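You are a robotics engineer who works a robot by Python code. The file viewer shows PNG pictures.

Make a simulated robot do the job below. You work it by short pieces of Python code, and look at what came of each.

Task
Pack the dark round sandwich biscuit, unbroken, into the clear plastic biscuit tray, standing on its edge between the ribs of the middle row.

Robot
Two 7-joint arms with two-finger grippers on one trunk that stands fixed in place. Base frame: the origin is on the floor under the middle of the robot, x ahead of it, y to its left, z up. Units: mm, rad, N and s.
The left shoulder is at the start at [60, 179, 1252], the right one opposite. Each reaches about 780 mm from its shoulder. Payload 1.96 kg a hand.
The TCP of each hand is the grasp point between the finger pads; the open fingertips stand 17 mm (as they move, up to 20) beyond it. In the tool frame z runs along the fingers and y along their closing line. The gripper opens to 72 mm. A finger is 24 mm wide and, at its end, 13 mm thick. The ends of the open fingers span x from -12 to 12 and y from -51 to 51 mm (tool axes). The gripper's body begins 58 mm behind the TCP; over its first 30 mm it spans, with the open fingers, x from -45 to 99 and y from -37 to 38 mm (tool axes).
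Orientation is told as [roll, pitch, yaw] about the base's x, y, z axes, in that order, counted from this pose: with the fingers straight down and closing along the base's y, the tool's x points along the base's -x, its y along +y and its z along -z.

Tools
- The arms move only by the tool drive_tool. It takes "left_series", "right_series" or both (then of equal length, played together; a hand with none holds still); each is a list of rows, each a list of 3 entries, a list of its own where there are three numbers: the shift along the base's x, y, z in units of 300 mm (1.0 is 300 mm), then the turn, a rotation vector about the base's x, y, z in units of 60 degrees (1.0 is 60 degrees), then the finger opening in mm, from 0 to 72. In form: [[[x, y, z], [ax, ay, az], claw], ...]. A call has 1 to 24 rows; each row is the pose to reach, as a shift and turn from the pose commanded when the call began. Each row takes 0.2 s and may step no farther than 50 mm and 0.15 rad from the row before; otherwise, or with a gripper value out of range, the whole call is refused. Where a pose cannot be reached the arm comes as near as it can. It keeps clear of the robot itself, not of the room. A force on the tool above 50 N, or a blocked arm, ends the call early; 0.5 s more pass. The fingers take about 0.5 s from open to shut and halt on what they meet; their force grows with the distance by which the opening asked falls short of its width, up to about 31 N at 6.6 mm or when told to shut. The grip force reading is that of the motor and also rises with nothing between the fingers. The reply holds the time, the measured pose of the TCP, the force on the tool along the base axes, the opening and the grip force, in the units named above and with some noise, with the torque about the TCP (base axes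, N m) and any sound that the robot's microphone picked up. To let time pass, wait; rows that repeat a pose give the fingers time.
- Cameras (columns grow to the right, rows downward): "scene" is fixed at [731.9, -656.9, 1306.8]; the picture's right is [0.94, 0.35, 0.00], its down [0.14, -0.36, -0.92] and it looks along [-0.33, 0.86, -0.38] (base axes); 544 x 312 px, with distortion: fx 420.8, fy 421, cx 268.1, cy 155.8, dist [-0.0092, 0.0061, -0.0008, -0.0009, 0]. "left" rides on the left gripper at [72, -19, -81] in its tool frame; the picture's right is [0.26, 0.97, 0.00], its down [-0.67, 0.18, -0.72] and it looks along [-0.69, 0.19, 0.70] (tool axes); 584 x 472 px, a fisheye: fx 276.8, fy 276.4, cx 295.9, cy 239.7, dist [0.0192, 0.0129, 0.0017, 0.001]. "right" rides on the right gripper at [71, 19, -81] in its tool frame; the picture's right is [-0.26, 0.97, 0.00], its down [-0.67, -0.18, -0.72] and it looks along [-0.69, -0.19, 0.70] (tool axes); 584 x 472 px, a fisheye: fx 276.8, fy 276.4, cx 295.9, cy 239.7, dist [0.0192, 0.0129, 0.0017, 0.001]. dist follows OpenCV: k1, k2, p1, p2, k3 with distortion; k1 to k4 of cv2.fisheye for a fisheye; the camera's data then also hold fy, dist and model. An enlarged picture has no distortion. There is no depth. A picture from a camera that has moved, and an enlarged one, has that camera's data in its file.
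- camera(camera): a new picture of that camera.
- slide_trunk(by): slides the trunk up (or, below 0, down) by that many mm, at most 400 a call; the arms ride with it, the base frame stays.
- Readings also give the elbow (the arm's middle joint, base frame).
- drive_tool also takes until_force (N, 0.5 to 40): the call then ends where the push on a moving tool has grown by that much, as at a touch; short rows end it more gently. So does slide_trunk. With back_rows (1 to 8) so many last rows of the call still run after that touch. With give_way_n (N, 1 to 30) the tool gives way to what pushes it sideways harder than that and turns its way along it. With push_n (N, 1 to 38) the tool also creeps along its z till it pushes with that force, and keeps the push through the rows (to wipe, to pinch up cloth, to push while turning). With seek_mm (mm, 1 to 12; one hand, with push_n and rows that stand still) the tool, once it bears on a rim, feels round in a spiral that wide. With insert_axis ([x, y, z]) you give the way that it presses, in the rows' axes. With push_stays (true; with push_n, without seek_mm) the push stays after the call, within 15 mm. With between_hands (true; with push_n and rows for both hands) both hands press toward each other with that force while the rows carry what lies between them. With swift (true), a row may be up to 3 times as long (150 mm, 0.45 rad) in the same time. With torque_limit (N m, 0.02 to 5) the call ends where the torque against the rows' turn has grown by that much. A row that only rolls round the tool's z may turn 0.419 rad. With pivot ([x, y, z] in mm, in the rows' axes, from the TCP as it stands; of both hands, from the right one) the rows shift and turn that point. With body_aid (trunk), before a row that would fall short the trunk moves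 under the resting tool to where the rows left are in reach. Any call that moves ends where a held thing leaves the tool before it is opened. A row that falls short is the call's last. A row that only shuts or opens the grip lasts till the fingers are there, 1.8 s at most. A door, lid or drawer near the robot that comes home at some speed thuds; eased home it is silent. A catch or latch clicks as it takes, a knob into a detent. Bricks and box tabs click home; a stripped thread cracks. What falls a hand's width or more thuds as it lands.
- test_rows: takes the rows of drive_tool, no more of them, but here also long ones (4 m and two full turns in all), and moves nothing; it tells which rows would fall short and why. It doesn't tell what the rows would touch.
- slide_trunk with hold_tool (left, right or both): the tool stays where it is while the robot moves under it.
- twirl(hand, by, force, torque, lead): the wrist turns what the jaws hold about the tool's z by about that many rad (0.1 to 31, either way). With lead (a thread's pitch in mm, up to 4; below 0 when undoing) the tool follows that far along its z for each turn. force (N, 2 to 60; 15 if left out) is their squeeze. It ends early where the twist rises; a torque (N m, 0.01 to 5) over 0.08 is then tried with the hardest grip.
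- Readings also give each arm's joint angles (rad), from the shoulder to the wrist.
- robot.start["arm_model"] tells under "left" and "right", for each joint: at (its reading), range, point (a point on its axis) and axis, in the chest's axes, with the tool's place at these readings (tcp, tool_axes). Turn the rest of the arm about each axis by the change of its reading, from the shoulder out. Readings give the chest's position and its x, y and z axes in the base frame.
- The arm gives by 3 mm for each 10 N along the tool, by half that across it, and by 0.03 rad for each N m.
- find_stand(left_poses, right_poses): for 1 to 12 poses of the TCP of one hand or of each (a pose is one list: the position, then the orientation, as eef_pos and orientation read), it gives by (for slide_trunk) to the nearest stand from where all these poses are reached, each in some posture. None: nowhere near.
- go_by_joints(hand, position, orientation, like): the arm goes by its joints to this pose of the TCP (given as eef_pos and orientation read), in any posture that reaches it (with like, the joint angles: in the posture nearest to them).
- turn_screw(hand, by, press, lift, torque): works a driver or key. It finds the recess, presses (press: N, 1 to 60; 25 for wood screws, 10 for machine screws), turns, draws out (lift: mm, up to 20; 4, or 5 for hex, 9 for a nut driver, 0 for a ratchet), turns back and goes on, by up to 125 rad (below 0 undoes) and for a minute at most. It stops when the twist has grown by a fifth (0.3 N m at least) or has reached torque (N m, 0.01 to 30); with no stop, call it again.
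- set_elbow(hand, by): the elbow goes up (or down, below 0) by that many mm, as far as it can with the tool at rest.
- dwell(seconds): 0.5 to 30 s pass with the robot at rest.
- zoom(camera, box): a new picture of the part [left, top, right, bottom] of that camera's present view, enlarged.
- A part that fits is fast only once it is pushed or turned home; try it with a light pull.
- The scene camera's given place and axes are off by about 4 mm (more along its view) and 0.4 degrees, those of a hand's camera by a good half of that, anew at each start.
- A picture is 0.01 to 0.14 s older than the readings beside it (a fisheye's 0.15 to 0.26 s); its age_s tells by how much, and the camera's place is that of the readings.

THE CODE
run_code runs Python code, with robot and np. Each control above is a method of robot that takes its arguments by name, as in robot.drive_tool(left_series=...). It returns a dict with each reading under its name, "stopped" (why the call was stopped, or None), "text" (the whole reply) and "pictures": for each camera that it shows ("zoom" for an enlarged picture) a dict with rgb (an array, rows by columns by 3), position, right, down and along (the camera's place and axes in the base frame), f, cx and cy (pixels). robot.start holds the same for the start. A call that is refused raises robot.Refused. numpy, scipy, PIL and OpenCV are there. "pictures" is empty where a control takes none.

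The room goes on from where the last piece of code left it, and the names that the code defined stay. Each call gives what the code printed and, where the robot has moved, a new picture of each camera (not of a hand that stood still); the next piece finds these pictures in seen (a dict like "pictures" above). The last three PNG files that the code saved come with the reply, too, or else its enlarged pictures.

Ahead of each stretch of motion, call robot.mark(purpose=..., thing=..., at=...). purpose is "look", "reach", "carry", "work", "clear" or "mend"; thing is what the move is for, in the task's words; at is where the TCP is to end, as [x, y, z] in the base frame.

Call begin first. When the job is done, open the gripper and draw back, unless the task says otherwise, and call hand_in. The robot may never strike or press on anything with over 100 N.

Request:
begin()

```text
The code runs in /workdir/runs/start0.
clock: 0.0
left_eef_pos: [392.0, 167.3, 1166.4]
left_orientation: [-0.001, 0.001, -0.001]
left_wrist_force: [-0.6, -1.1, -0.3]
left_moment: [0.01, 0.02, 0.0]
left_grip_width: 71.8
left_finger_force: 0.0
left_joint angles: [0.037, 0.099, 0.072, 2.122, -0.009, 0.92, 0.04]
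left_elbow: [119.9, 176.6, 1517.9]
right_eef_pos: [384.4, -118.0, 1180.4]
right_orientation: [0.0, -0.001, 0.001]
right_wrist_force: [0.8, -0.3, -0.3]
right_moment: [0.01, 0.03, -0.01]
right_grip_width: 71.9
right_finger_force: 0.2
right_joint angles: [-0.188, 0.063, -0.003, 2.117, 0.0, 0.96, 0.185]
right_elbow: [109.6, -168.4, 1519.1]
trunk travel left (down, up): [-797.0, 193.0]
chest position: [1.7, 0.4, 1250.9]
chest axes: [[1.0, -0.0002, -0.0013], [0.0002, 1.0, -0.0001], [0.0013, 0.0001, 1.0]]
at 0 s; pictures: scene, right, left
```

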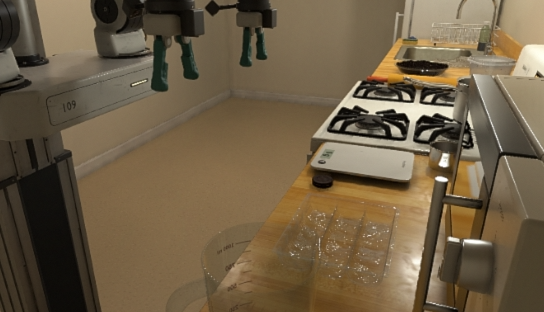

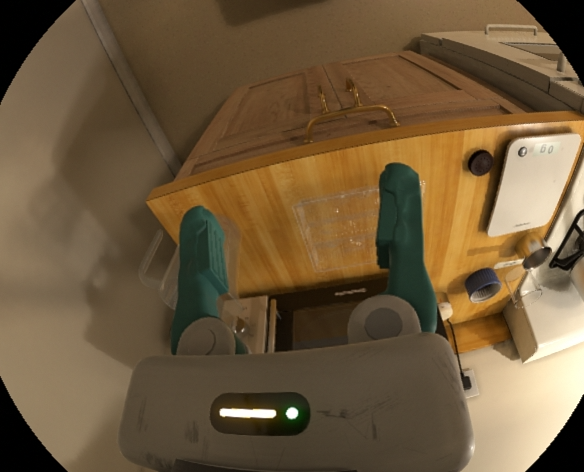

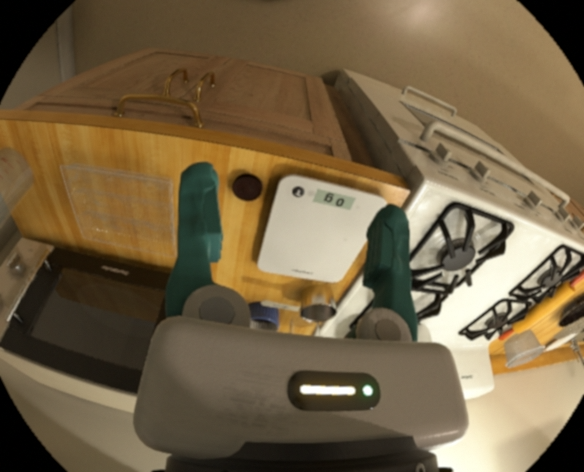

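```python
from PIL import Image
print(robot.start.keys())
for k,v in robot.start['pictures'].items():
    print(k,{a:(b if a!='rgb' else b.shape) for a,b in v.items()})
print(robot.start['arm_model'])
z1=robot.zoom(camera='scene',box=[260,160,420,300])
z2=robot.zoom(camera='right',box=[280,160,440,290])
z3=robot.zoom(camera='left',box=[50,140,200,270])
for z in (z1,z2,z3):
    print(z['text'])
    print({a:(b if a!='rgb' else b.shape) for a,b in z['pictures']['zoom'].items()})
```

```text
dict_keys(['stopped', 'text', 'clock', 'left_eef_pos', 'left_orientation', 'left_wrist_force', 'left_moment', 'left_grip_width', 'left_finger_force', 'left_joint angles', 'left_elbow', 'right_eef_pos', 'right_orientation', 'right_wrist_force', 'right_moment', 'right_grip_width', 'right_finger_force', 'right_joint angles', 'right_elbow', 'trunk travel left (down, up)', 'chest position', 'chest axes', 'pictures', 'arm_model'])
scene {'position': array([ 731.9, -656.9, 1306.8]), 'right': array([0.9357, 0.3528, 0.    ]), 'down': array([ 0.1357, -0.36  , -0.923 ]), 'along': array([-0.3257,  0.8637, -0.3847]), 'f': 420.8, 'cx': 268.1, 'cy': 155.8, 'fy': 421.0, 'dist': array([-0.0092,  0.0061, -0.0008, -0.0009,  0.    ]), 'model': 'radial', 'age_s': 0.076, 'rgb': (312, 544, 3)}
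right {'position': array([ 313.1,  -98. , 1261. ]), 'right': array([2.614e-01, 9.652e-01, 7.000e-04]), 'down': array([ 0.6726, -0.1826,  0.7172]), 'along': array([ 0.6924, -0.187 , -0.6969]), 'f': 276.8, 'cx': 295.9, 'cy': 239.7, 'fy': 276.4, 'dist': array([0.0192, 0.0129, 0.0017, 0.001 ]), 'model': 'fisheye', 'age_s': 0.237, 'rgb': (472, 584, 3)}
left {'position': array([ 321.3,  148.5, 1248.1]), 'right': array([-0.2633,  0.9647,  0.0012]), 'down': array([0.6754, 0.1835, 0.7142]), 'along': array([ 0.6888,  0.1889, -0.6999]), 'f': 276.8, 'cx': 295.9, 'cy': 239.7, 'fy': 276.4, 'dist': array([0.0192, 0.0129, 0.0017, 0.001 ]), 'model': 'fisheye', 'age_s': 0.239, 'rgb': (472, 584, 3)}
{'left': {'at': [0.03683, 0.09948, 0.07226, 2.12197, -0.0089, 0.92014, 0.04049], 'range': [[-2.25147, 2.25147], [-0.31416, 2.70526], [-2.56563, 2.56563], [0.03491, 2.56563], [-2.86234, 2.86234], [-2.00713, 0.95993], [-3.00197, 3.00197]], 'point': [[58.5, 178.4, -99.5], [58.4, 178.4, 0.5], [66.3, 178.7, 81.1], [119.2, 178.1, 265.7], [219.8, 174.4, 232.7], [389.3, 167.5, 104.0], [389.4, 167.5, 34.0]], 'axis': [[-0.0013, -0.0001, 1.0], [-0.0368, 0.9993, 0.0001], [-0.0979, -0.0035, -0.9952], [0.035, 0.9994, -0.007], [-0.7959, 0.0321, 0.6045], [0.0404, 0.9992, 0.0001], [-0.0014, -0.0001, 1.0]], 'slides': [False, False, False, False, False, False, False], 'tcp': [389.6, 167.6, -84.0], 'tool_axes': [[-1.0, 0.0, -0.0014], [0.0, 1.0, 0.0001], [0.0014, 0.0001, -1.0]]}, 'right': {'at': [-0.18884, 0.06266, -0.00367, 2.11621, 0.00017, 0.95993, 0.18448], 'range': [[-2.25147, 2.25147], [-0.31416, 2.70526], [-2.56563, 2.56563], [0.03491, 2.56563], [-2.86234, 2.86234], [-2.00713, 0.95993], [-3.00197, 3.00197]], 'point': [[58.5, -178.7, -99.6], [58.4, -178.7, 0.4], [63.3, -177.8, 81.3], [108.6, -169.2, 267.7], [208.8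, -150.4, 239.0], [380.7, -118.3, 117.6], [381.0, -118.2, 47.6]], 'axis': [[0.0013, 0.0001, -1.0], [-0.1878, 0.9822, -0.0001], [0.0603, 0.0116, 0.9981], [-0.1841, 0.9829, -0.0003], [0.8074, 0.1511, -0.5703], [-0.1841, 0.9829, -0.0003], [0.004, 0.0005, -1.0]], 'slides': [False, False, False, False, False, False, False], 'tcp': [381.5, -118.2, -70.4], 'tool_axes': [[-1.0, -0.0008, -0.004], [-0.0008, 1.0, 0.0005], [0.004, 0.0005, -1.0]]}}
2.23 times; it has an f, cx and cy of its own
{'position': array([ 731.9, -656.9, 1306.8]), 'right': array([0.9357, 0.3528, 0.    ]), 'down': array([ 0.1357, -0.36  , -0.923 ]), 'along': array([-0.3257,  0.8637, -0.3847]), 'f': 939.6, 'cx': 110.7, 'cy': -9.5, 'age_s': 0.076, 'rgb': (314, 544, 3)}
3.27 times; it has an f, cx and cy of its own
{'position': array([ 313.1,  -98. , 1261. ]), 'right': array([2.614e-01, 9.652e-01, 7.000e-04]), 'down': array([ 0.6726, -0.1826,  0.7172]), 'along': array([ 0.6924, -0.187 , -0.6969]), 'f': 905.2, 'cx': 53.3, 'cy': 347.5, 'age_s': 0.237, 'rgb': (584, 584, 3)}
2.38 times; it has an f, cx and cy of its own
{'position': array([ 321.3,  148.5, 1248.1]), 'right': array([-0.2633,  0.9647,  0.0012]), 'down': array([0.6754, 0.1835, 0.7142]), 'along': array([ 0.6888,  0.1889, -0.6999]), 'f': 658.2, 'cx': 821.9, 'cy': 410.4, 'age_s': 0.239, 'rgb': (584, 584, 3)}
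at 0 s; pictures: 002_zoom.png, 003_zoom.png, 004_zoom.png
```

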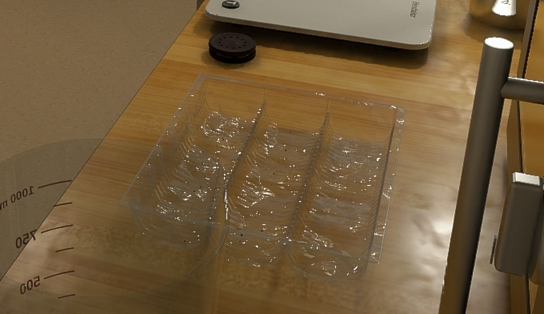

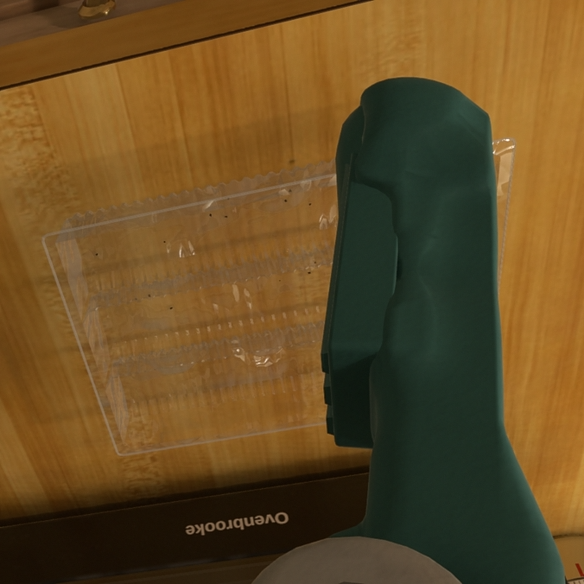

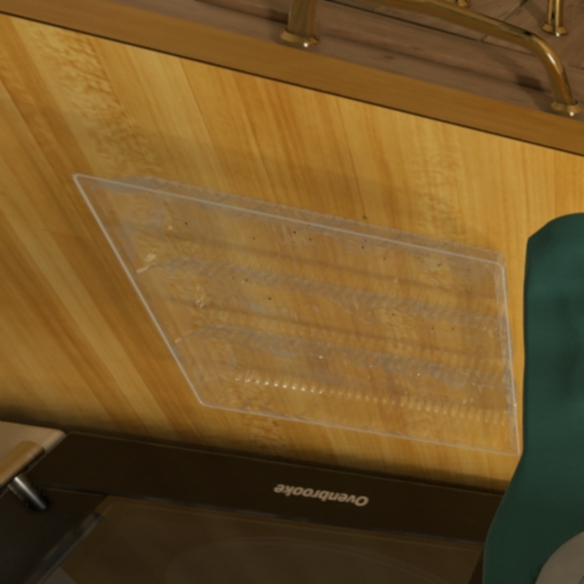

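```python
import cv2
from scipy.spatial.transform import Rotation as Rot
def ray(p,u,v):
    m=p.get('model')
    if m=='fisheye':
        K=np.array([[p['f'],0,p['cx']],[0,p['fy'],p['cy']],[0,0,1.]])
        x,y=cv2.fisheye.undistortPoints(np.array([[[u,v]]],float),K,np.array(p['dist'],float))[0,0]
    elif m=='radial':
        K=np.array([[p['f'],0,p['cx']],[0,p['fy'],p['cy']],[0,0,1.]])
        x,y=cv2.undistortPoints(np.array([[[u,v]]],float),K,np.array(p['dist'],float))[0,0]
    else:
        x,y=(u-p['cx'])/p['f'],(v-p['cy'])/p['f']
    d=x*p['right']+y*p['down']+p['along']
    return np.array(p['position'],float),d/np.linalg.norm(d)
def proj(p,P):
    P=np.atleast_2d(np.array(P,float))-p['position']
    c=np.stack([P@p['right'],P@p['down'],P@p['along']],1)
    m=p.get('model')
    if m=='fisheye':
        r=np.hypot(c[:,0],c[:,1])+1e-9; th=np.arctan2(r,c[:,2]); k=p['dist']
        td=th*(1+k[0]*th**2+k[1]*th**4+k[2]*th**6+k[3]*th**8)
        return np.stack([p['cx']+p['f']*td*c[:,0]/r,p['cy']+p['fy']*td*c[:,1]/r],1)
    if m=='radial':
        K=np.array([[p['f'],0,p['cx']],[0,p['fy'],p['cy']],[0,0,1.]])
        return cv2.projectPoints(c,np.zeros(3),np.zeros(3),K,np.array(p['dist'],float))[0][:,0]
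    return np.stack([p['cx']+p['f']*c[:,0]/c[:,2],p['cy']+p['f']*c[:,1]/c[:,2]],1)
def tri(obs):
    A=np.zeros((3,3));b=np.zeros(3);rs=[ray(*o) for o in obs]
    for o,d in rs:
        M=np.eye(3)-np.outer(d,d);A+=M;b+=M@o
    P=np.linalg.solve(A,b)
    return P.round(1),[round(float(np.linalg.norm(np.cross(P-o,d))),1) for o,d in rs]
def onz(p,u,v,z):
    o,d=ray(p,u,v);return (o+d*(z-o[2])/d[2]).round(1)
Z1,Z2,Z3=[z['pictures']['zoom'] for z in (z1,z2,z3)]
print('near-right',tri([(Z2,43,237),(Z3,74,176),(Z1,121,206)]),tri([(Z2,43,237),(Z3,74,176)]))
print('far-right',tri([(Z2,120,456),(Z3,202,404),(Z1,378,263)]),tri([(Z2,120,456),(Z3,202,404)]))
print('near-left',tri([(Z2,516,138),(Z3,502,263),(Z1,198,74)]),tri([(Z2,516,138),(Z3,502,263)]))
print('far-left',tri([(Z3,520,455),(Z1,405,107)]))
def zm(c,b):
    return robot.zoom(camera=c,box=b)['pictures']['zoom']
B1=zm('scene',[297,166,349,196]);B2=zm('right',[450,132,510,192]);B3=zm('left',[212,152,282,222])
```

```text
near-right (array([ 560.4, -169.4,  938.8]), [1.8, 4.1, 4.9]) (array([ 566.9, -171.3,  933.7]), [0.3, 0.3])
far-right (array([ 724.4, -168.7,  940. ]), [3.3, 3.6, 4.9]) (array([ 734.3, -171.4,  935. ]), [1.0, 1.0])
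near-left (array([557.4,  30.8, 940. ]), [4.1, 3.5, 6.5]) (array([562.9,  32.4, 937.7]), [1.2, 1.2])
far-left (array([722.2,  33.7, 938.8]), [3.2, 3.2])
at 0 s; pictures: 005_zoom.png, 006_zoom.png, 007_zoom.png
```

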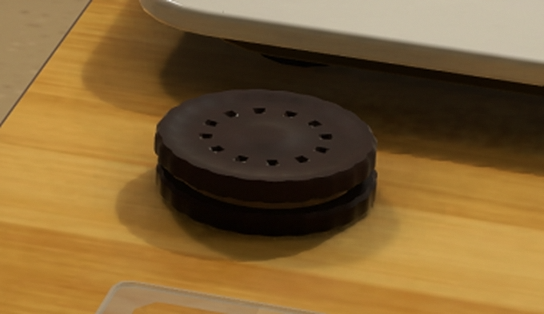

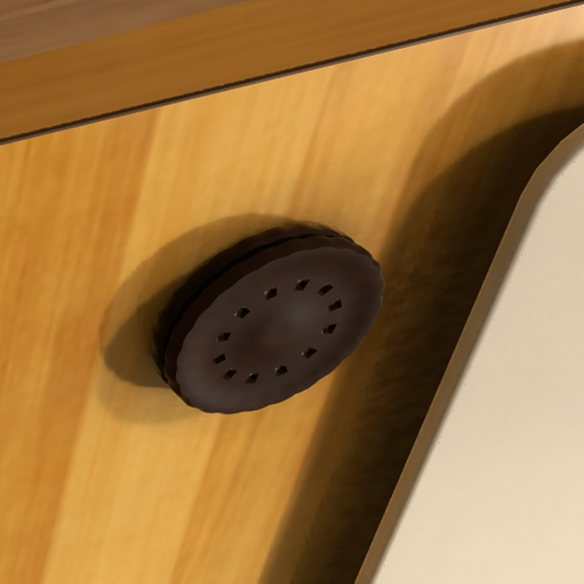

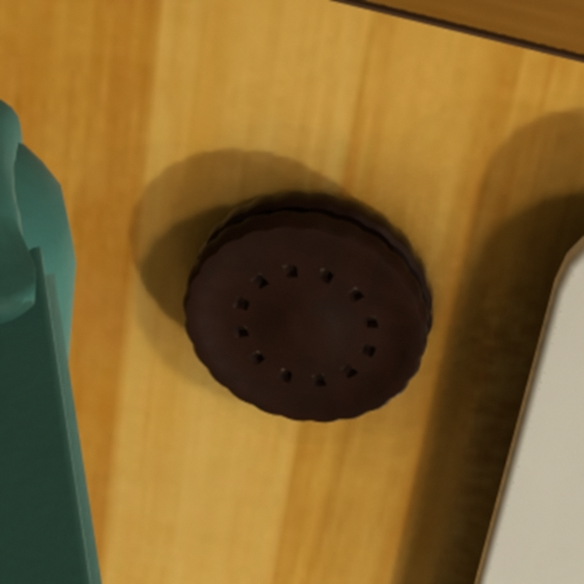

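```python
print(tri([(B1,266,136),(B2,277.5,332),(B3,306.5,326)]),tri([(B2,277.5,332),(B3,306.5,326)]))
zt=tri([(B2,277.5,332),(B3,306.5,326)])[0][2]
for p,pts in ((B3,[(186,315),(429,335),(312,421),(300,224)]),(B2,[(176,370),(383,290),(215,413),(320,248)]),(B1,[(156,135),(375,145),(266,181),(266,90)])):
    print([onz(p,*q,zt) for q in pts])
for z in (zt-15,zt-12):
    print('edge',onz(B2,0,145,z),onz(B2,583,3,z),onz(B3,335,0,z),onz(B3,583,62,z),onz(B1,0,125,z),onz(B1,70,0,z), onz(Z2,0,89,z),onz(Z3,0,14,z))
print(proj(B1,[[574,80,zt],[574,80,zt-10]]))
T1=zm('scene',[300,190,385,285]);T2=zm('right',[300,200,380,280]);T3=zm('left',[95,165,185,255])
```

```text
(array([559.7, 139.2, 920.9]), [5.4, 3.3, 2.7]) (array([563.6, 141.3, 919.7]), [0.9, 0.9])
[array([565.9, 119.6, 919.7]), array([558.6, 163.5, 919.7]), array([584.2, 145.4, 919.7]), array([541.1, 137.1, 919.7])]
[array([569.5, 120.2, 919.7]), array([559.2, 162.8, 919.7]), array([585.4, 132.8, 919.7]), array([543.7, 144.9, 919.7])]
[array([535.7, 125.9, 919.7]), array([578.2, 137. , 919.7]), array([561.6, 113.3, 919.7]), array([551.4, 154.7, 919.7])]
edge [506.5  75.8 904.7] [506.9 193.5 904.7] [505.4 136.3 904.7] [505.5 179.8 904.7] [496.  149.4 904.7] [491.7 217.  904.7] [ 504.7 -173.7  904.7] [ 506.7 -193.3  904.7]
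edge [504.9  74.3 907.7] [505.3 191.1 907.7] [503.8 136.4 907.7] [503.9 179.6 907.7] [497.8 143.3 907.7] [493.5 210.5 907.7] [ 503.1 -173.1  907.7] [ 505.1 -190.3  907.7]
[[287.40398011 263.91333463]
 [284.70720439 310.46042452]]
at 0 s; pictures: 008_zoom.png, 009_zoom.png, 010_zoom.png
```

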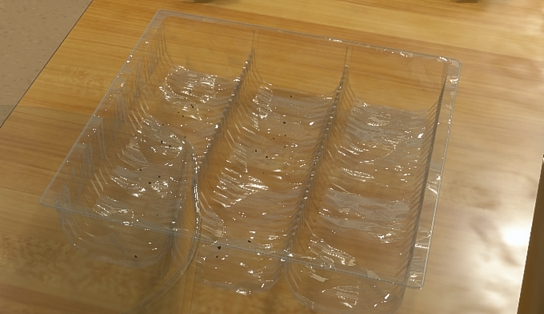

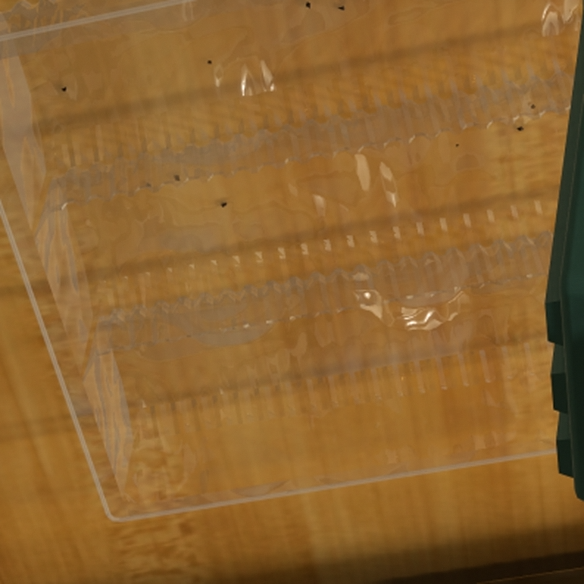

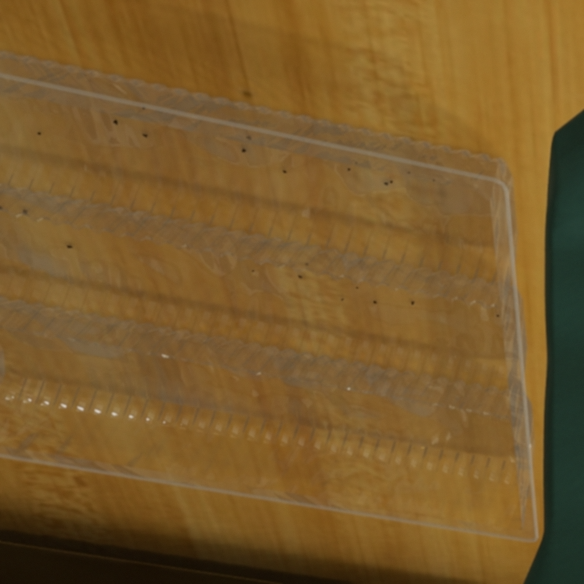

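```python
G1=zm('scene',[120,0,230,100]);G2=zm('scene',[205,0,295,75]);G3=zm('left',[160,140,430,350])
```

```text
at 0 s; pictures: 011_zoom.png, 012_zoom.png, 013_zoom.png
```

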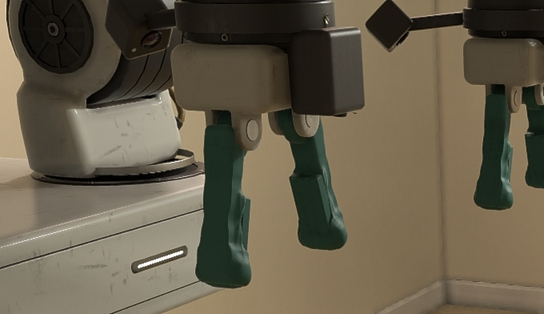

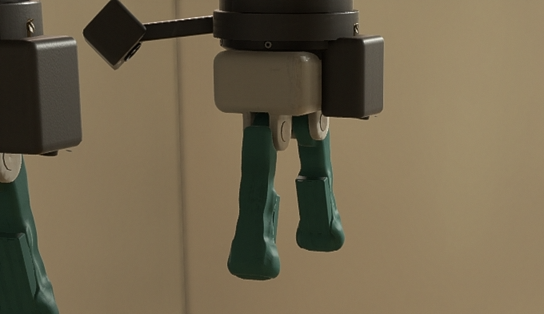

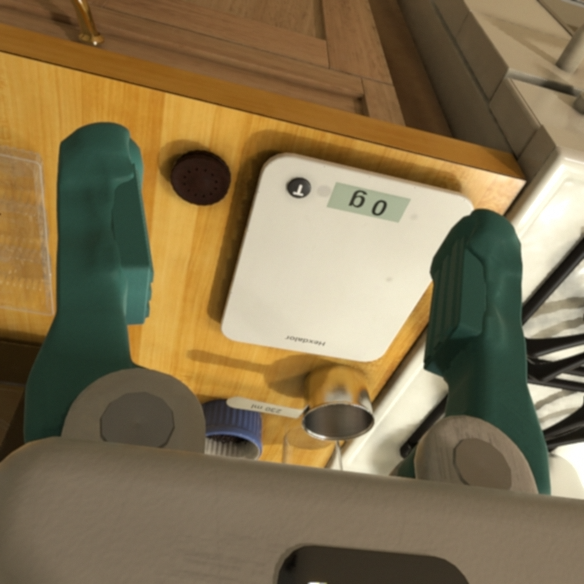

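```python
R0=np.diag([-1.,1,-1])
def Rtool(o): return Rot.from_euler('xyz',o).as_matrix()@R0
def ori(R): return Rot.from_matrix(R@R0.T).as_euler('xyz')
def rect(p,O,U,V,ur,vr,s,grid=10,gain=1.0):
    us=np.arange(ur[0],ur[1],1/s);vs=np.arange(vr[0],vr[1],1/s)
    uu,vv=np.meshgrid(us,vs)
    P=np.array(O,float)+uu.reshape(-1,1)*np.array(U,float)+vv.reshape(-1,1)*np.array(V,float)
    q=proj(p,P).reshape(len(vs),len(us),2).astype(np.float32)
    im=cv2.remap(np.ascontiguousarray(p['rgb']),q[...,0],q[...,1],cv2.INTER_CUBIC)
    im=(255*(im/255.)**(1/gain)).astype(np.uint8)
    if grid:
        for u in np.arange(np.ceil(ur[0]/grid)*grid,ur[1],grid):
            x=int(round((u-ur[0])*s)); cv2.putText(im,str(int(u)),(x-8,10),0,0.35,(255,255,255),1)
            for v in np.arange(np.ceil(vr[0]/grid)*grid,vr[1],grid):
                cv2.circle(im,(x,int(round((v-vr[0])*s))),1,(0,255,255),-1)
        for v in np.arange(np.ceil(vr[0]/grid)*grid,vr[1],grid):
            cv2.putText(im,str(int(v)),(0,int((v-vr[0])*s)+4),0,0.35,(255,255,255),1)
    return im
S=robot.start
G4=zm('right',[165,150,440,360])
Rr=Rtool(S['right_orientation']);Pr=np.array(S['right_eef_pos'])
Rl=Rtool(S['left_orientation']);Pl=np.array(S['left_eef_pos'])
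a=rect(G4,Pr+Rr[:,0]*9,Rr[:,1],Rr[:,2],(-65,65),(-70,35),6,gain=1.6)
b=rect(G3,Pl+Rl[:,0]*9,Rl[:,1],Rl[:,2],(-65,65),(-70,35),6,gain=1.6)
Image.fromarray(np.hstack([a,b])).save('f.png')
a=rect(S['pictures']['left'],[0,0,906],[0,1,0],[1,0,0],(-330,420),(470,900),1.3,50)
b=rect(S['pictures']['right'],[0,0,906],[0,1,0],[1,0,0],(-330,420),(470,900),1.3,50)
Image.fromarray(np.vstack([a,b])).save('t.png')
Image.fromarray(G4['rgb']).save('g.png')
```

```text
at 0 s; pictures: f.png, t.png, g.png
```

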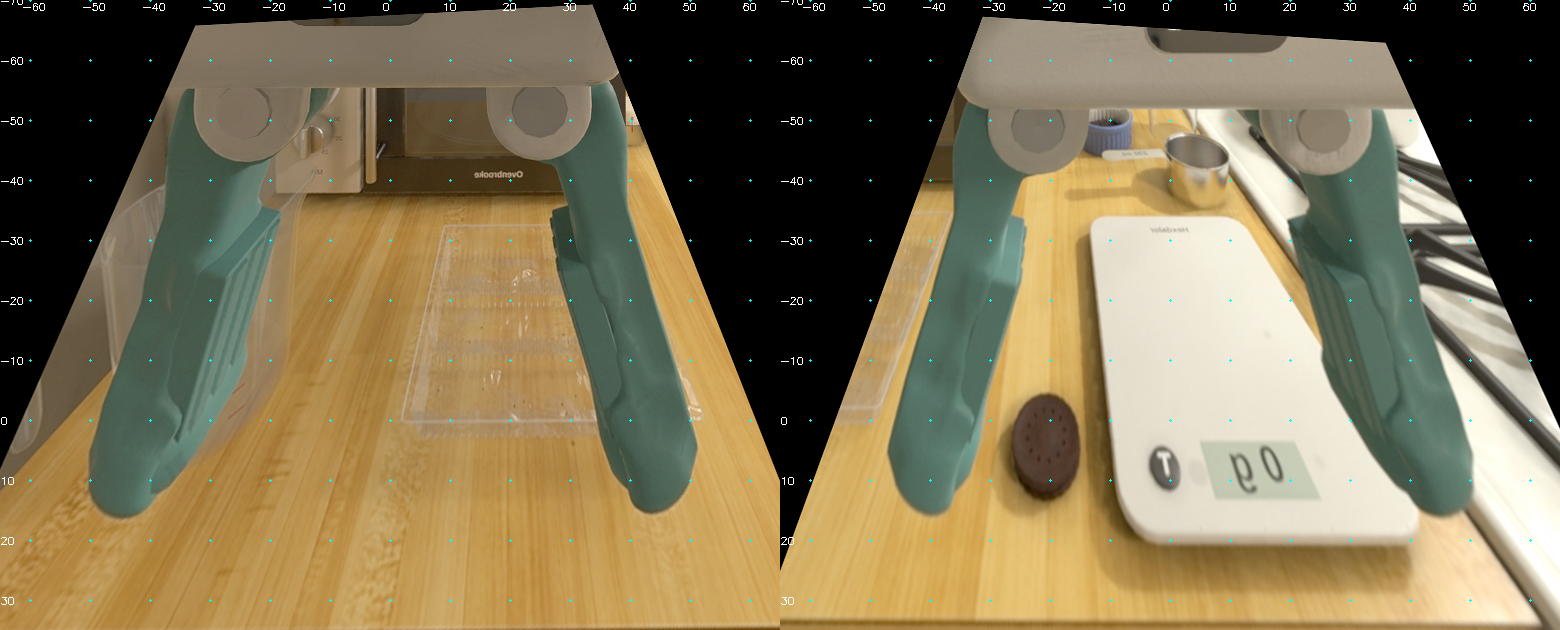

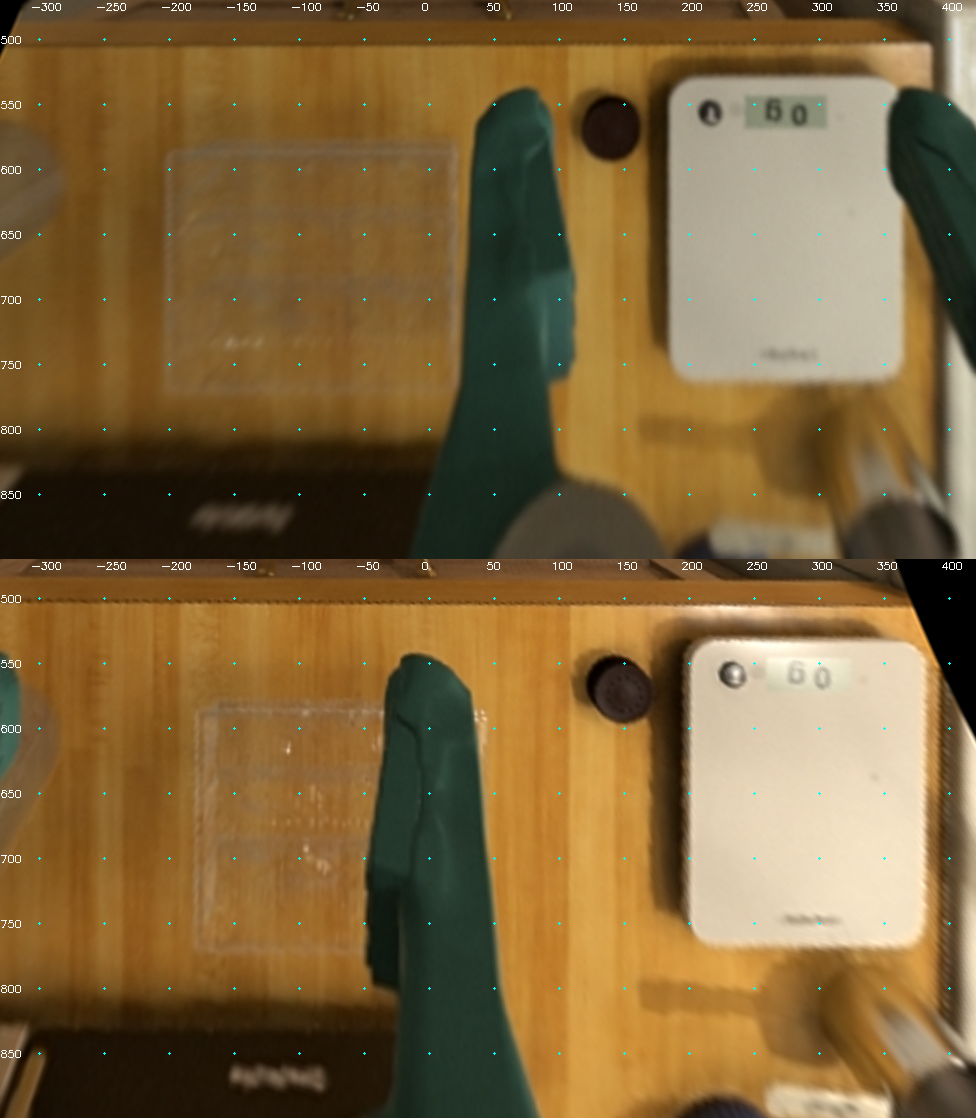

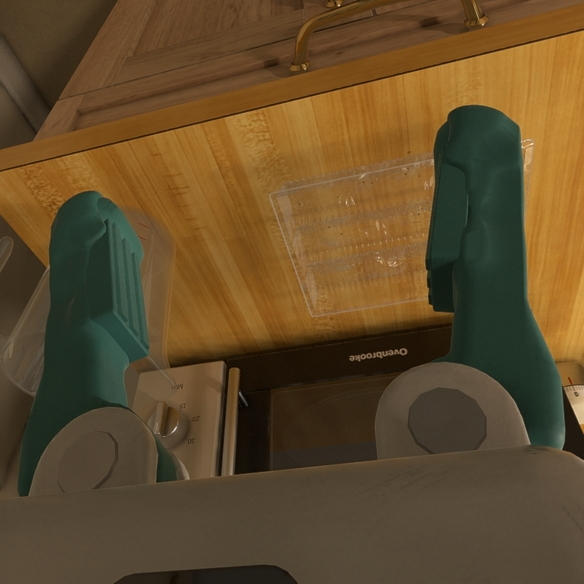

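```python
from scipy.optimize import least_squares
AM=S['arm_model']
def fk(h,q,chest=np.array([1.7,0.4,1250.9])):
    m=AM[h];R=np.eye(3);t=np.zeros(3);pts=[]
    for i in range(7):
        p=np.array(m['point'][i]);a=np.array(m['axis'][i]);a=a/np.linalg.norm(a)
        pts.append(R@p+t+chest)
        Ri=Rot.from_rotvec(a*(q[i]-m['at'][i])).as_matrix()
        t=R@(p-Ri@p)+t;R=R@Ri
    return R@np.array(m['tcp'])+t+chest,R@np.array(m['tool_axes']).T,pts
def ik(h,P,R,q0):
    lo,hi=np.array(AM[h]['range']).T
    q0=np.clip(q0,lo+1e-3,hi-1e-3)
    def f(q):
        p,r,_=fk(h,q);return np.r_[p-P,200*Rot.from_matrix(r@R.T).as_rotvec(),0.5*(q-q0)]
    s=least_squares(f,q0,bounds=(lo,hi));return s.x.round(2),round(np.linalg.norm(s.fun[:6]),1),fk(h,s.x)[2][3].round()
def RX(a):return Rot.from_euler('x',a,degrees=True).as_matrix()
def RY(a):return Rot.from_euler('y',a,degrees=True).as_matrix()
def RZ(a):return Rot.from_euler('z',a,degrees=True).as_matrix()
RA_pick=RZ(-90)@R0
ql=ik('left',[563,141,927],RA_pick,S['left_joint angles']);print(ql)
for tA,pit in ((45,20),(55,20),(45,12),(60,15)):
    RA=RY(-pit)@RX(-tA)@RA_pick; RB=RY(-pit)@RX(90-tA)@R0
    C=np.array([570,70,1000.])
    print(tA,pit,RA[:,2].round(2),RB[:,2].round(2),RA[:,0].round(2))
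    print('  ',ik('left',C-14*RA[:,2],RA,ql[0]));qr=ik('right',C-17*RB[:,2],RB,S['right_joint angles']);print('  ',qr)
for pit in (15,20,25):
    RB=RY(-pit)@R0
    print(pit,ik('right',np.array([648,-70,930])-17*RB[:,2],RB,qr[0]))
    print(robot.find_stand(right_poses=[list(np.array([648,-70,930])-17*RB[:,2])+list(ori(RB))])['text'])
# oven
sc=S['pictures']['scene'];L0=S['pictures']['left'];Rg0=S['pictures']['right']
print('handle far',tri([(sc,441,178),(Rg0,273,299)]))
print('oven', onz(L0,55,250,915),onz(L0,170,270,915))
print('scale',tri([(L0,298,192),(Rg0,523,152),(sc,329,152)]))
```

```text
(array([ 0.1 ,  1.22,  0.28,  1.19, -0.38,  0.79, -1.29]), np.float64(0.0), array([ 324.,  195., 1314.]))
45 20 [ 0.24 -0.71 -0.66] [ 0.24  0.71 -0.66] [ 0.24  0.71 -0.66]
   (array([ 0.76,  1.38,  1.01,  1.49, -0.28,  0.55, -1.88]), np.float64(0.0), array([ 276.,  342., 1284.]))
   (array([ 0.32,  1.25,  0.79,  1.43,  0.22,  0.35, -0.44]), np.float64(0.0), array([ 318., -237., 1315.]))
55 20 [ 0.2  -0.82 -0.54] [ 0.28  0.57 -0.77] [ 0.28  0.57 -0.77]
   (array([ 0.79,  1.53,  1.08,  1.38, -0.19,  0.69, -2.06]), np.float64(0.0), array([ 271.,  350., 1247.]))
   (array([ 0.15,  1.1 ,  0.62,  1.47,  0.18,  0.29, -0.21]), np.float64(0.0), array([ 313., -197., 1350.]))
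45 12 [ 0.15 -0.71 -0.69] [ 0.15  0.71 -0.69] [ 0.15  0.71 -0.69]
   (array([ 0.67,  1.35,  0.94,  1.38, -0.16,  0.69, -1.84]), np.float64(0.0), array([ 287.,  323., 1292.]))
   (array([ 0.19,  1.19,  0.62,  1.33,  0.43,  0.54, -0.43]), np.float64(0.0), array([ 320., -208., 1325.]))
60 15 [ 0.13 -0.87 -0.48] [ 0.22  0.5  -0.84] [ 0.22  0.5  -0.84]
   (array([ 0.75,  1.56,  1.05,  1.26, -0.08,  0.83, -2.09]), np.float64(0.0), array([ 278.,  341., 1238.]))
   (array([-0.01,  1.04,  0.43,  1.39,  0.26,  0.42, -0.11]), np.float64(0.0), array([ 308., -160., 1362.]))
15 (array([-0.22,  1.34, -0.05,  0.86, -0.01,  0.7 ,  0.23]), np.float64(0.0), array([ 324., -120., 1281.]))
by: -100.0
20 (array([-0.26,  1.27, -0.1 ,  1.01,  0.03,  0.53,  0.23]), np.float64(0.0), array([ 320., -113., 1298.]))
by: -100.0
25 (array([-0.31,  1.23, -0.16,  1.13,  0.09,  0.37,  0.21]), np.float64(0.0), array([ 315., -103., 1309.]))
by: -100.0
handle far (array([ 724.7, -220.8, 1060.9]), [63.0, 63.0])
oven [ 832.7 -303.9  915. ] [806.    7.6 915. ]
scale (array([542.3, 212.2, 939.5]), [6.7, 6.5, 12.6])
at 0 s; pictures: scene
```

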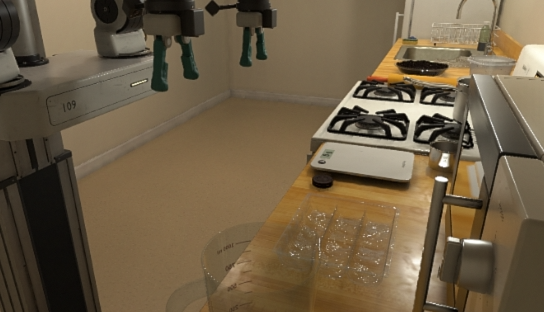

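```python
ST={'r':S}
def pose(h):
    r=ST['r'];return np.array(r[h+'_eef_pos'],float),Rtool(r[h+'_orientation'])
def row(h,P,R,g,base=None):
    P0,Q0=base if base is not None else pose(h)
    return [list(map(float,(np.array(P)-P0)/300)),list(map(float,Rot.from_matrix(R@Q0.T).as_rotvec()/np.radians(60))),float(g)]
tA,pit=45,20
RA=RY(-pit)@RX(-tA)@RA_pick; RB=RY(-pit)@RX(90-tA)@R0; RBp=RY(-pit)@R0
C=np.array([570,70,1000.])
print(robot.test_rows(left_series=[row('left',[563,141,985],RA_pick,60),row('left',[563,141,927],RA_pick,60),row('left',[563,141,960],RA_pick,60),row('left',C-14*RA[:,2],RA,60)])['text'])
print(robot.test_rows(right_series=[row('right',C-80*RB[:,2],RB,40),row('right',C-17*RB[:,2],RB,40),row('right',[642,-70,1010],RBp,40),row('right',[642,-70,945],RBp,40)])['text'])
print(robot.find_stand(left_poses=[[563,141,927]+list(ori(RA_pick)),list(C-14*RA[:,2])+list(ori(RA))])['text'])
```

```text
every row is in reach
every row is in reach
by: -100.0
at 0 s; pictures: scene
```

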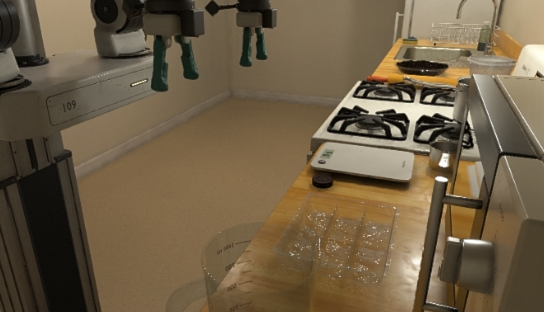

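```python
CMD={h:pose(h) for h in('left','right')};GR={'left':72.,'right':72.}
def ease(n):
    t=np.arange(1,n+1)/n;return t*t*(3-2*t)
def path(h,P,R,g,n,ctrl=(),rs=None):
    P0,Q0=CMD[h];rv=Rot.from_matrix(R@Q0.T).as_rotvec();rows=[]
    for s in ease(n):
        pts=[P0]+[np.array(c,float) for c in ctrl]+[np.array(P,float)]
        while len(pts)>1: pts=[a*(1-s)+b*s for a,b in zip(pts[:-1],pts[1:])]
        sr=s if rs is None else rs(s)
        rows.append(row(h,pts[0],Rot.from_rotvec(rv*sr).as_matrix()@Q0,GR[h]+(g-GR[h])*s,CMD[h]))
    return rows
LOG=[]
def drive(left=None,right=None,**k):
    kw={}
    if left: kw['left_series']=left
    if right: kw['right_series']=right
    r=robot.drive_tool(**kw,**k);ST['r']=r;LOG.append(r)
    for h,rows in(('left',left),('right',right)):
        if rows:
            if r['stopped']: CMD[h]=pose(h)
            else:
                P0,Q0=CMD[h];CMD[h]=(P0+np.array(rows[-1][0])*300,Rot.from_rotvec(np.array(rows[-1][1])*np.radians(60)).as_matrix()@Q0)
            GR[h]=rows[-1][2]
    print(r['text']);return r
robot.mark(purpose='reach',thing='dark round sandwich biscuit',at=[563,141,927])
r1=drive(left=path('left',[563,141,970],RA_pick,60,18,ctrl=[[540,141,1080]]),right=path('right',C-110*RB[:,2],RB,40,18))
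```

```text
clock: 4.9
left_eef_pos: [562.1, 140.8, 972.0]
left_orientation: [-0.003, 0.001, -1.572]
left_wrist_force: [0.2, -0.3, -1.0]
left_moment: [0.0, 0.01, 0.01]
left_grip_width: 61.0
left_finger_force: 0.1
left_joint angles: [0.115, 1.082, 0.298, 1.286, -0.361, 0.826, -1.293]
left_elbow: [313.0, 199.1, 1348.2]
right_eef_pos: [541.5, -8.5, 1075.0]
right_orientation: [0.784, -0.351, -0.002]
right_wrist_force: [0.6, -0.5, -0.2]
right_moment: [0.01, -0.04, 0.0]
right_grip_width: 40.8
right_finger_force: 0.1
right_joint angles: [0.26, 0.813, 0.435, 1.709, 0.984, 0.579, -0.969]
right_elbow: [272.2, -223.1, 1414.2]
left joints allow a turn about the tool's z of: [1.92, -4.887]
right joints allow a turn about the tool's z of: [4.014, -3.491]
trunk travel left (down, up): [-797.0, 193.0]
chest position: [3.1, -0.2, 1252.2]
chest axes: [[1.0, 0.0, -0.0026], [0.0, 1.0, 0.0], [0.0026, 0.0, 1.0]]
at 5 s; pictures: scene, right, left
```

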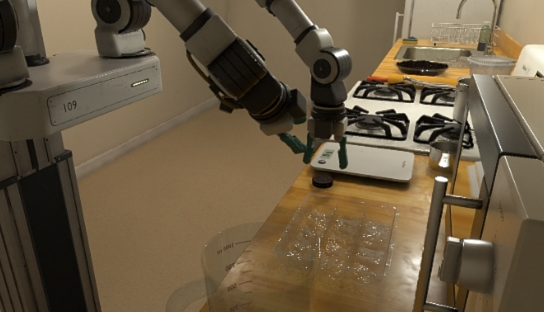

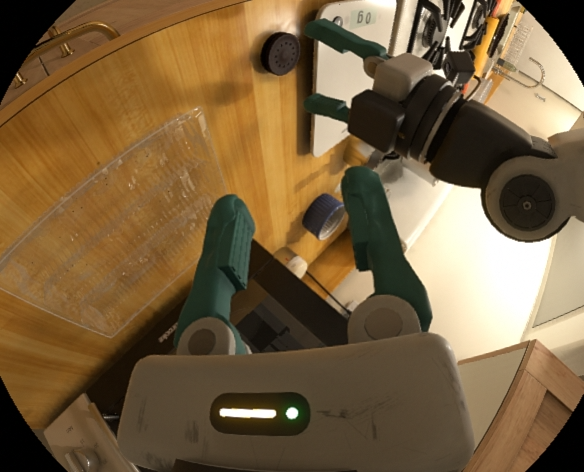

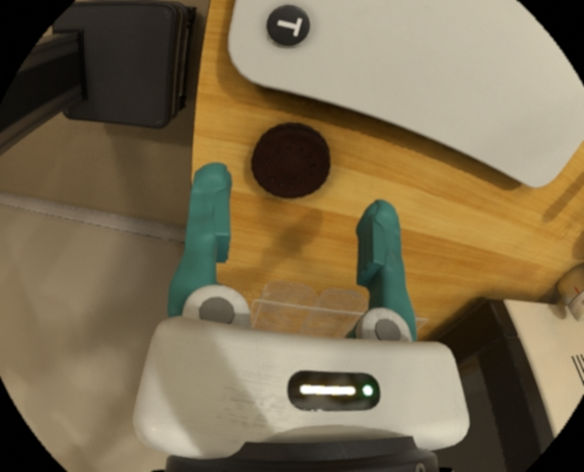

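```python
P1=dict(seen)
B4=zm('left',[240,110,340,210]);B5=zm('right',[245,10,375,130]);B6=zm('scene',[290,135,370,195])
```

```text
at 5 s; pictures: 025_zoom.png, 026_zoom.png, 027_zoom.png
```

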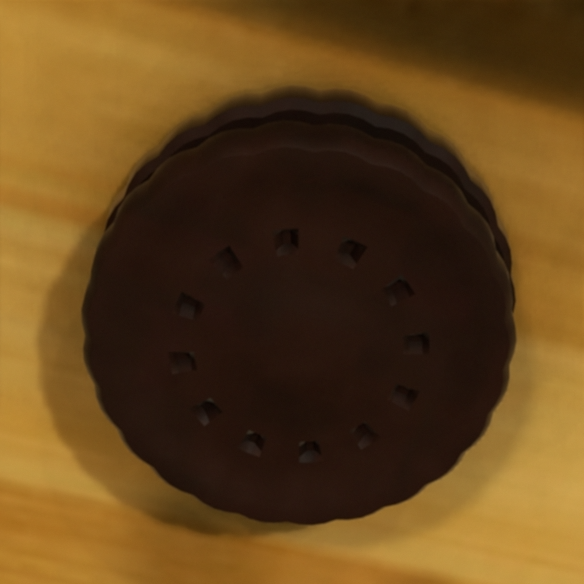

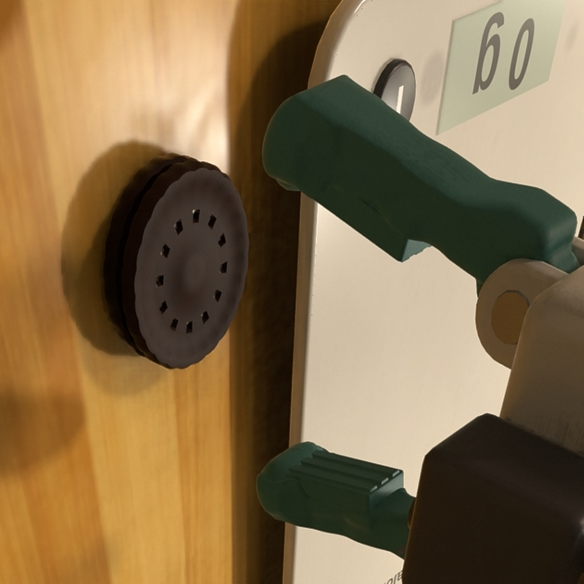

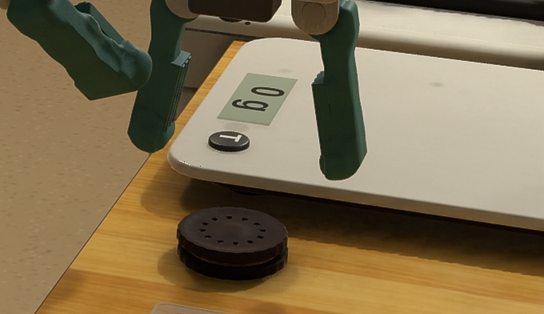

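```python
T4=zm('right',[60,100,240,290]);T5=zm('left',[240,260,440,345]);T6=zm('right',[0,190,160,345])
```

```text
at 5 s; pictures: 028_zoom.png, 029_zoom.png, 030_zoom.png
```

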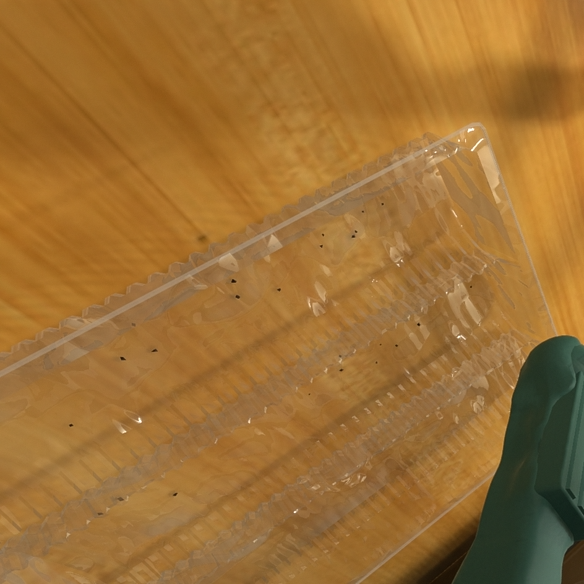

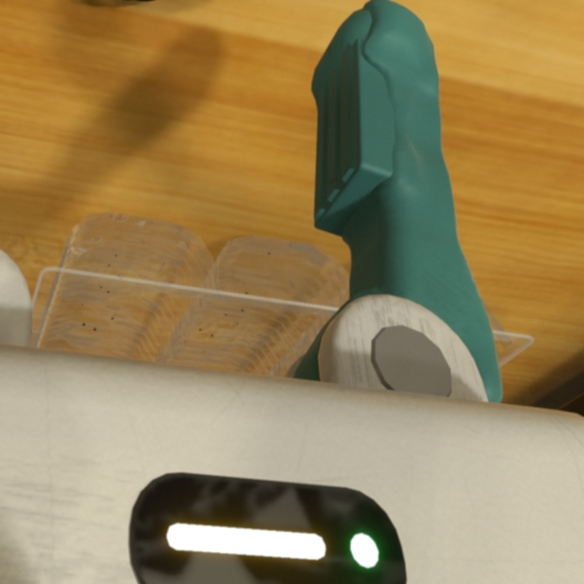

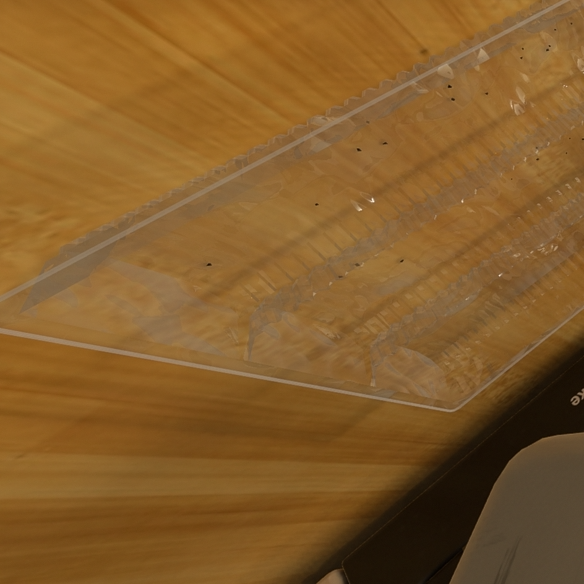

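```python
# views: pic, camera, reading
def RP(r,h): return np.array(r[h+'_eef_pos'],float),Rtool(r[h+'_orientation'])
V={}
for n in 'Z1 B1 T1 B6 G1 G2'.split():V[n]=(globals()[n],'scene',0)
for n in 'Z2 B2 T2 G4'.split():V[n]=(globals()[n],'right',0)
for n in 'Z3 B3 T3 G3'.split():V[n]=(globals()[n],'left',0)
for n in 'B5 T4 T6'.split():V[n]=(globals()[n],'right',1)
for n in 'B4 T5'.split():V[n]=(globals()[n],'left',1)
RD=[S,r1]
OBS={'bis':dict(B1=(266,135),B2=(277.5,332),B3=(306.5,326),B4=(298.6,352.5),B5=(193.5,272),B6=(232,229)),
'NL':dict(Z2=(516,138),T4=(482,121),T5=(42,268),T3=(505,181),T1=(160,10)),
'FL':dict(T5=(534,337),T3=(537,541),T1=(461,61)),
'FR':dict(Z3=(202,404),T2=(112,520),T6=(455,411),T1=(423,288)),
'NR':dict(Z2=(43,237),Z3=(74,176),T1=(39,203)),
'knot':dict(T4=(202,238),T3=(247,93),Z2=(292,162)),
'ca':dict(T4=(237,297),T3=(244,150),Z2=(287,201)),
'cb':dict(T4=(122,358),T3=(116,121),T2=(308,5)),
'cc':dict(T4=(175,494),T3=(69,246),T2=(223,204)),
'cd':dict(T4=(418,324),T3=(413,302)),
'cf':dict(T4=(341,370),T3=(300,277),T2=(520,128))}
PIV=[('G3','left',0,1,-1,(138,420)),('G3','left',0,1,1,(483,462)),('G4','right',0,1,-1,(88,459)),('G4','right',0,1,1,(447,420)),
('T5','left',1,1,1,(411,364)),('B5','left',1,-1,-1,(510,317)),('B6','left',1,-1,1,(311,15)),('G1','right',0,-1,-1,(252,131)),('G2','left',0,-1,-1,(285,131)),('G2','left',0,-1,1,(323,122))]
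def mount(p,cam,k,x):
    i=['scene','left','right'].index(cam);d=x[6*i:6*i+6]
    M=np.stack([p['right'],p['down'],p['along']],1)
    q=dict(p);q['position']=p['position']+M@d[:3]
    M2=M@Rot.from_rotvec(d[3:]).as_matrix()
    if cam!='scene' and k is not None:
        e=perr(cam,k,x);q['position']=q['position']+e[:3];M2=Rot.from_rotvec(e[3:]).as_matrix()@M2
    q['right'],q['down'],q['along']=M2.T;return q
def perr(cam,k,x):
    j=21+12*k+6*(cam=='right');return x[j:j+6]
def bundle(verbose=True):
    names=list(OBS);n0=21+12*len(RD)
    x0=np.zeros(n0+3*len(names));x0[18:21]=[10,24,-50]
    for i,n in enumerate(names):x0[n0+3*i:n0+3*i+3]=tri([(V[v][0],*uv) for v,uv in OBS[n].items()])[0]
    def f(x,show=False):
        out=[x[0:3]/4,x[3:6]/0.007,x[6:9]/2.3,x[9:12]/0.004,x[12:15]/2.3,x[15:18]/0.004]
        for k in range(len(RD)):
            for c in('left','right'):
                e=perr(c,k,x);out+=[e[:3]/0.4,e[3:]/0.0012]
        C_={v:mount(*V[v],x) for v in V}
        for i,n in enumerate(names):
            for v,uv in OBS[n].items():
                e=(proj(C_[v],x[n0+3*i:n0+3*i+3])[0]-uv);out.append(e/2)
                if show and np.abs(e).max()>3:print(n,v,e.round(1))
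        for v,h,k,sx,sy,uv in PIV:
            P,R=RP(RD[k],h);e=proj(C_[v],P+perr(h,k,x)[:3]+R@(x[18:21]*[sx,sy,1]))[0]-uv;out.append(e/(5 if V[v][1]==h else 2))
            if show and np.abs(e).max()>3:print('piv',v,e.round(1))
        return np.concatenate(out)
    s=least_squares(f,x0,loss='soft_l1',x_scale='jac');f(s.x,True)
    sd=np.sqrt(np.diag(np.linalg.inv(s.jac.T@s.jac)))
    print(s.x[:18].reshape(3,6).round(4),s.x[18:21].round(1))
    PT={n:s.x[n0+3*i:n0+3*i+3] for i,n in enumerate(names)}
    for i,n in enumerate(names):print(n,PT[n].round(1),sd[n0+3*i:n0+3*i+3].round(1))
    return s.x,PT
np.set_printoptions(suppress=True)
X,PT=bundle()
def cv_(v):return mount(*V[v],X)
c=PT['bis']
a=rect(cv_('B4'),c,[1,0,0],[0,1,0],(-28,28),(-28,28),10,5,gain=1.8)
b=rect(cv_('B5'),c,[1,0,0],[0,1,0],(-28,28),(-28,28),10,5,gain=1.8)
Image.fromarray(np.hstack([a,b])).save('a.png')
d=cv_('B1')['position']-c;d[2]=0;d/=np.linalg.norm(d)
a=rect(cv_('B1'),c+22.3*d,np.cross([0,0,1],d),[0,0,-1],(-28,28),(-10,20),10,5,gain=1.8)
d=cv_('B5')['position']-c;d[2]=0;d/=np.linalg.norm(d)
b=rect(cv_('B5'),c+22.3*d,np.cross([0,0,1],d),[0,0,-1],(-28,28),(-10,20),10,5,gain=1.8)
Image.fromarray(np.hstack([a,b])).save('b.png')
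```

```text
piv G3 [-4.4 -3.9]
[[ 1.465   1.6791  3.6151  0.0036  0.0027 -0.001 ]
 [-0.8722 -2.373  -2.1266  0.0011 -0.0018  0.0021]
 [-0.7129 -4.0673  1.9443 -0.0003  0.0018 -0.0019]] [ 10.4  24.7 -47. ]
bis [558.8 138.6 920. ] [0.5 0.6 1.3]
NL [557.3  30.4 939.3] [0.7 0.6 1.2]
FL [723.   30.2 939. ] [1.1 1.  1.4]
FR [ 722.8 -169.2  939.1] [1.3 1.  1.4]
NR [ 557.8 -168.5  939.1] [1.1 1.1 1.4]
knot [568.9 -54.4 907.7] [1.1 0.8 1.8]
ca [589.7 -59.  908.7] [1.3 0.9 2. ]
cb [588.8 -94.6 908.6] [1.1 0.8 1.8]
cc [ 644.6 -123.2  908.6] [1.5 0.9 1.9]
cd [640.5 -15.6 908.5] [1.8 0.9 2.1]
cf [638.3 -51.2 908.8] [1.4 0.7 1.8]
at 5 s; pictures: a.png, b.png
```

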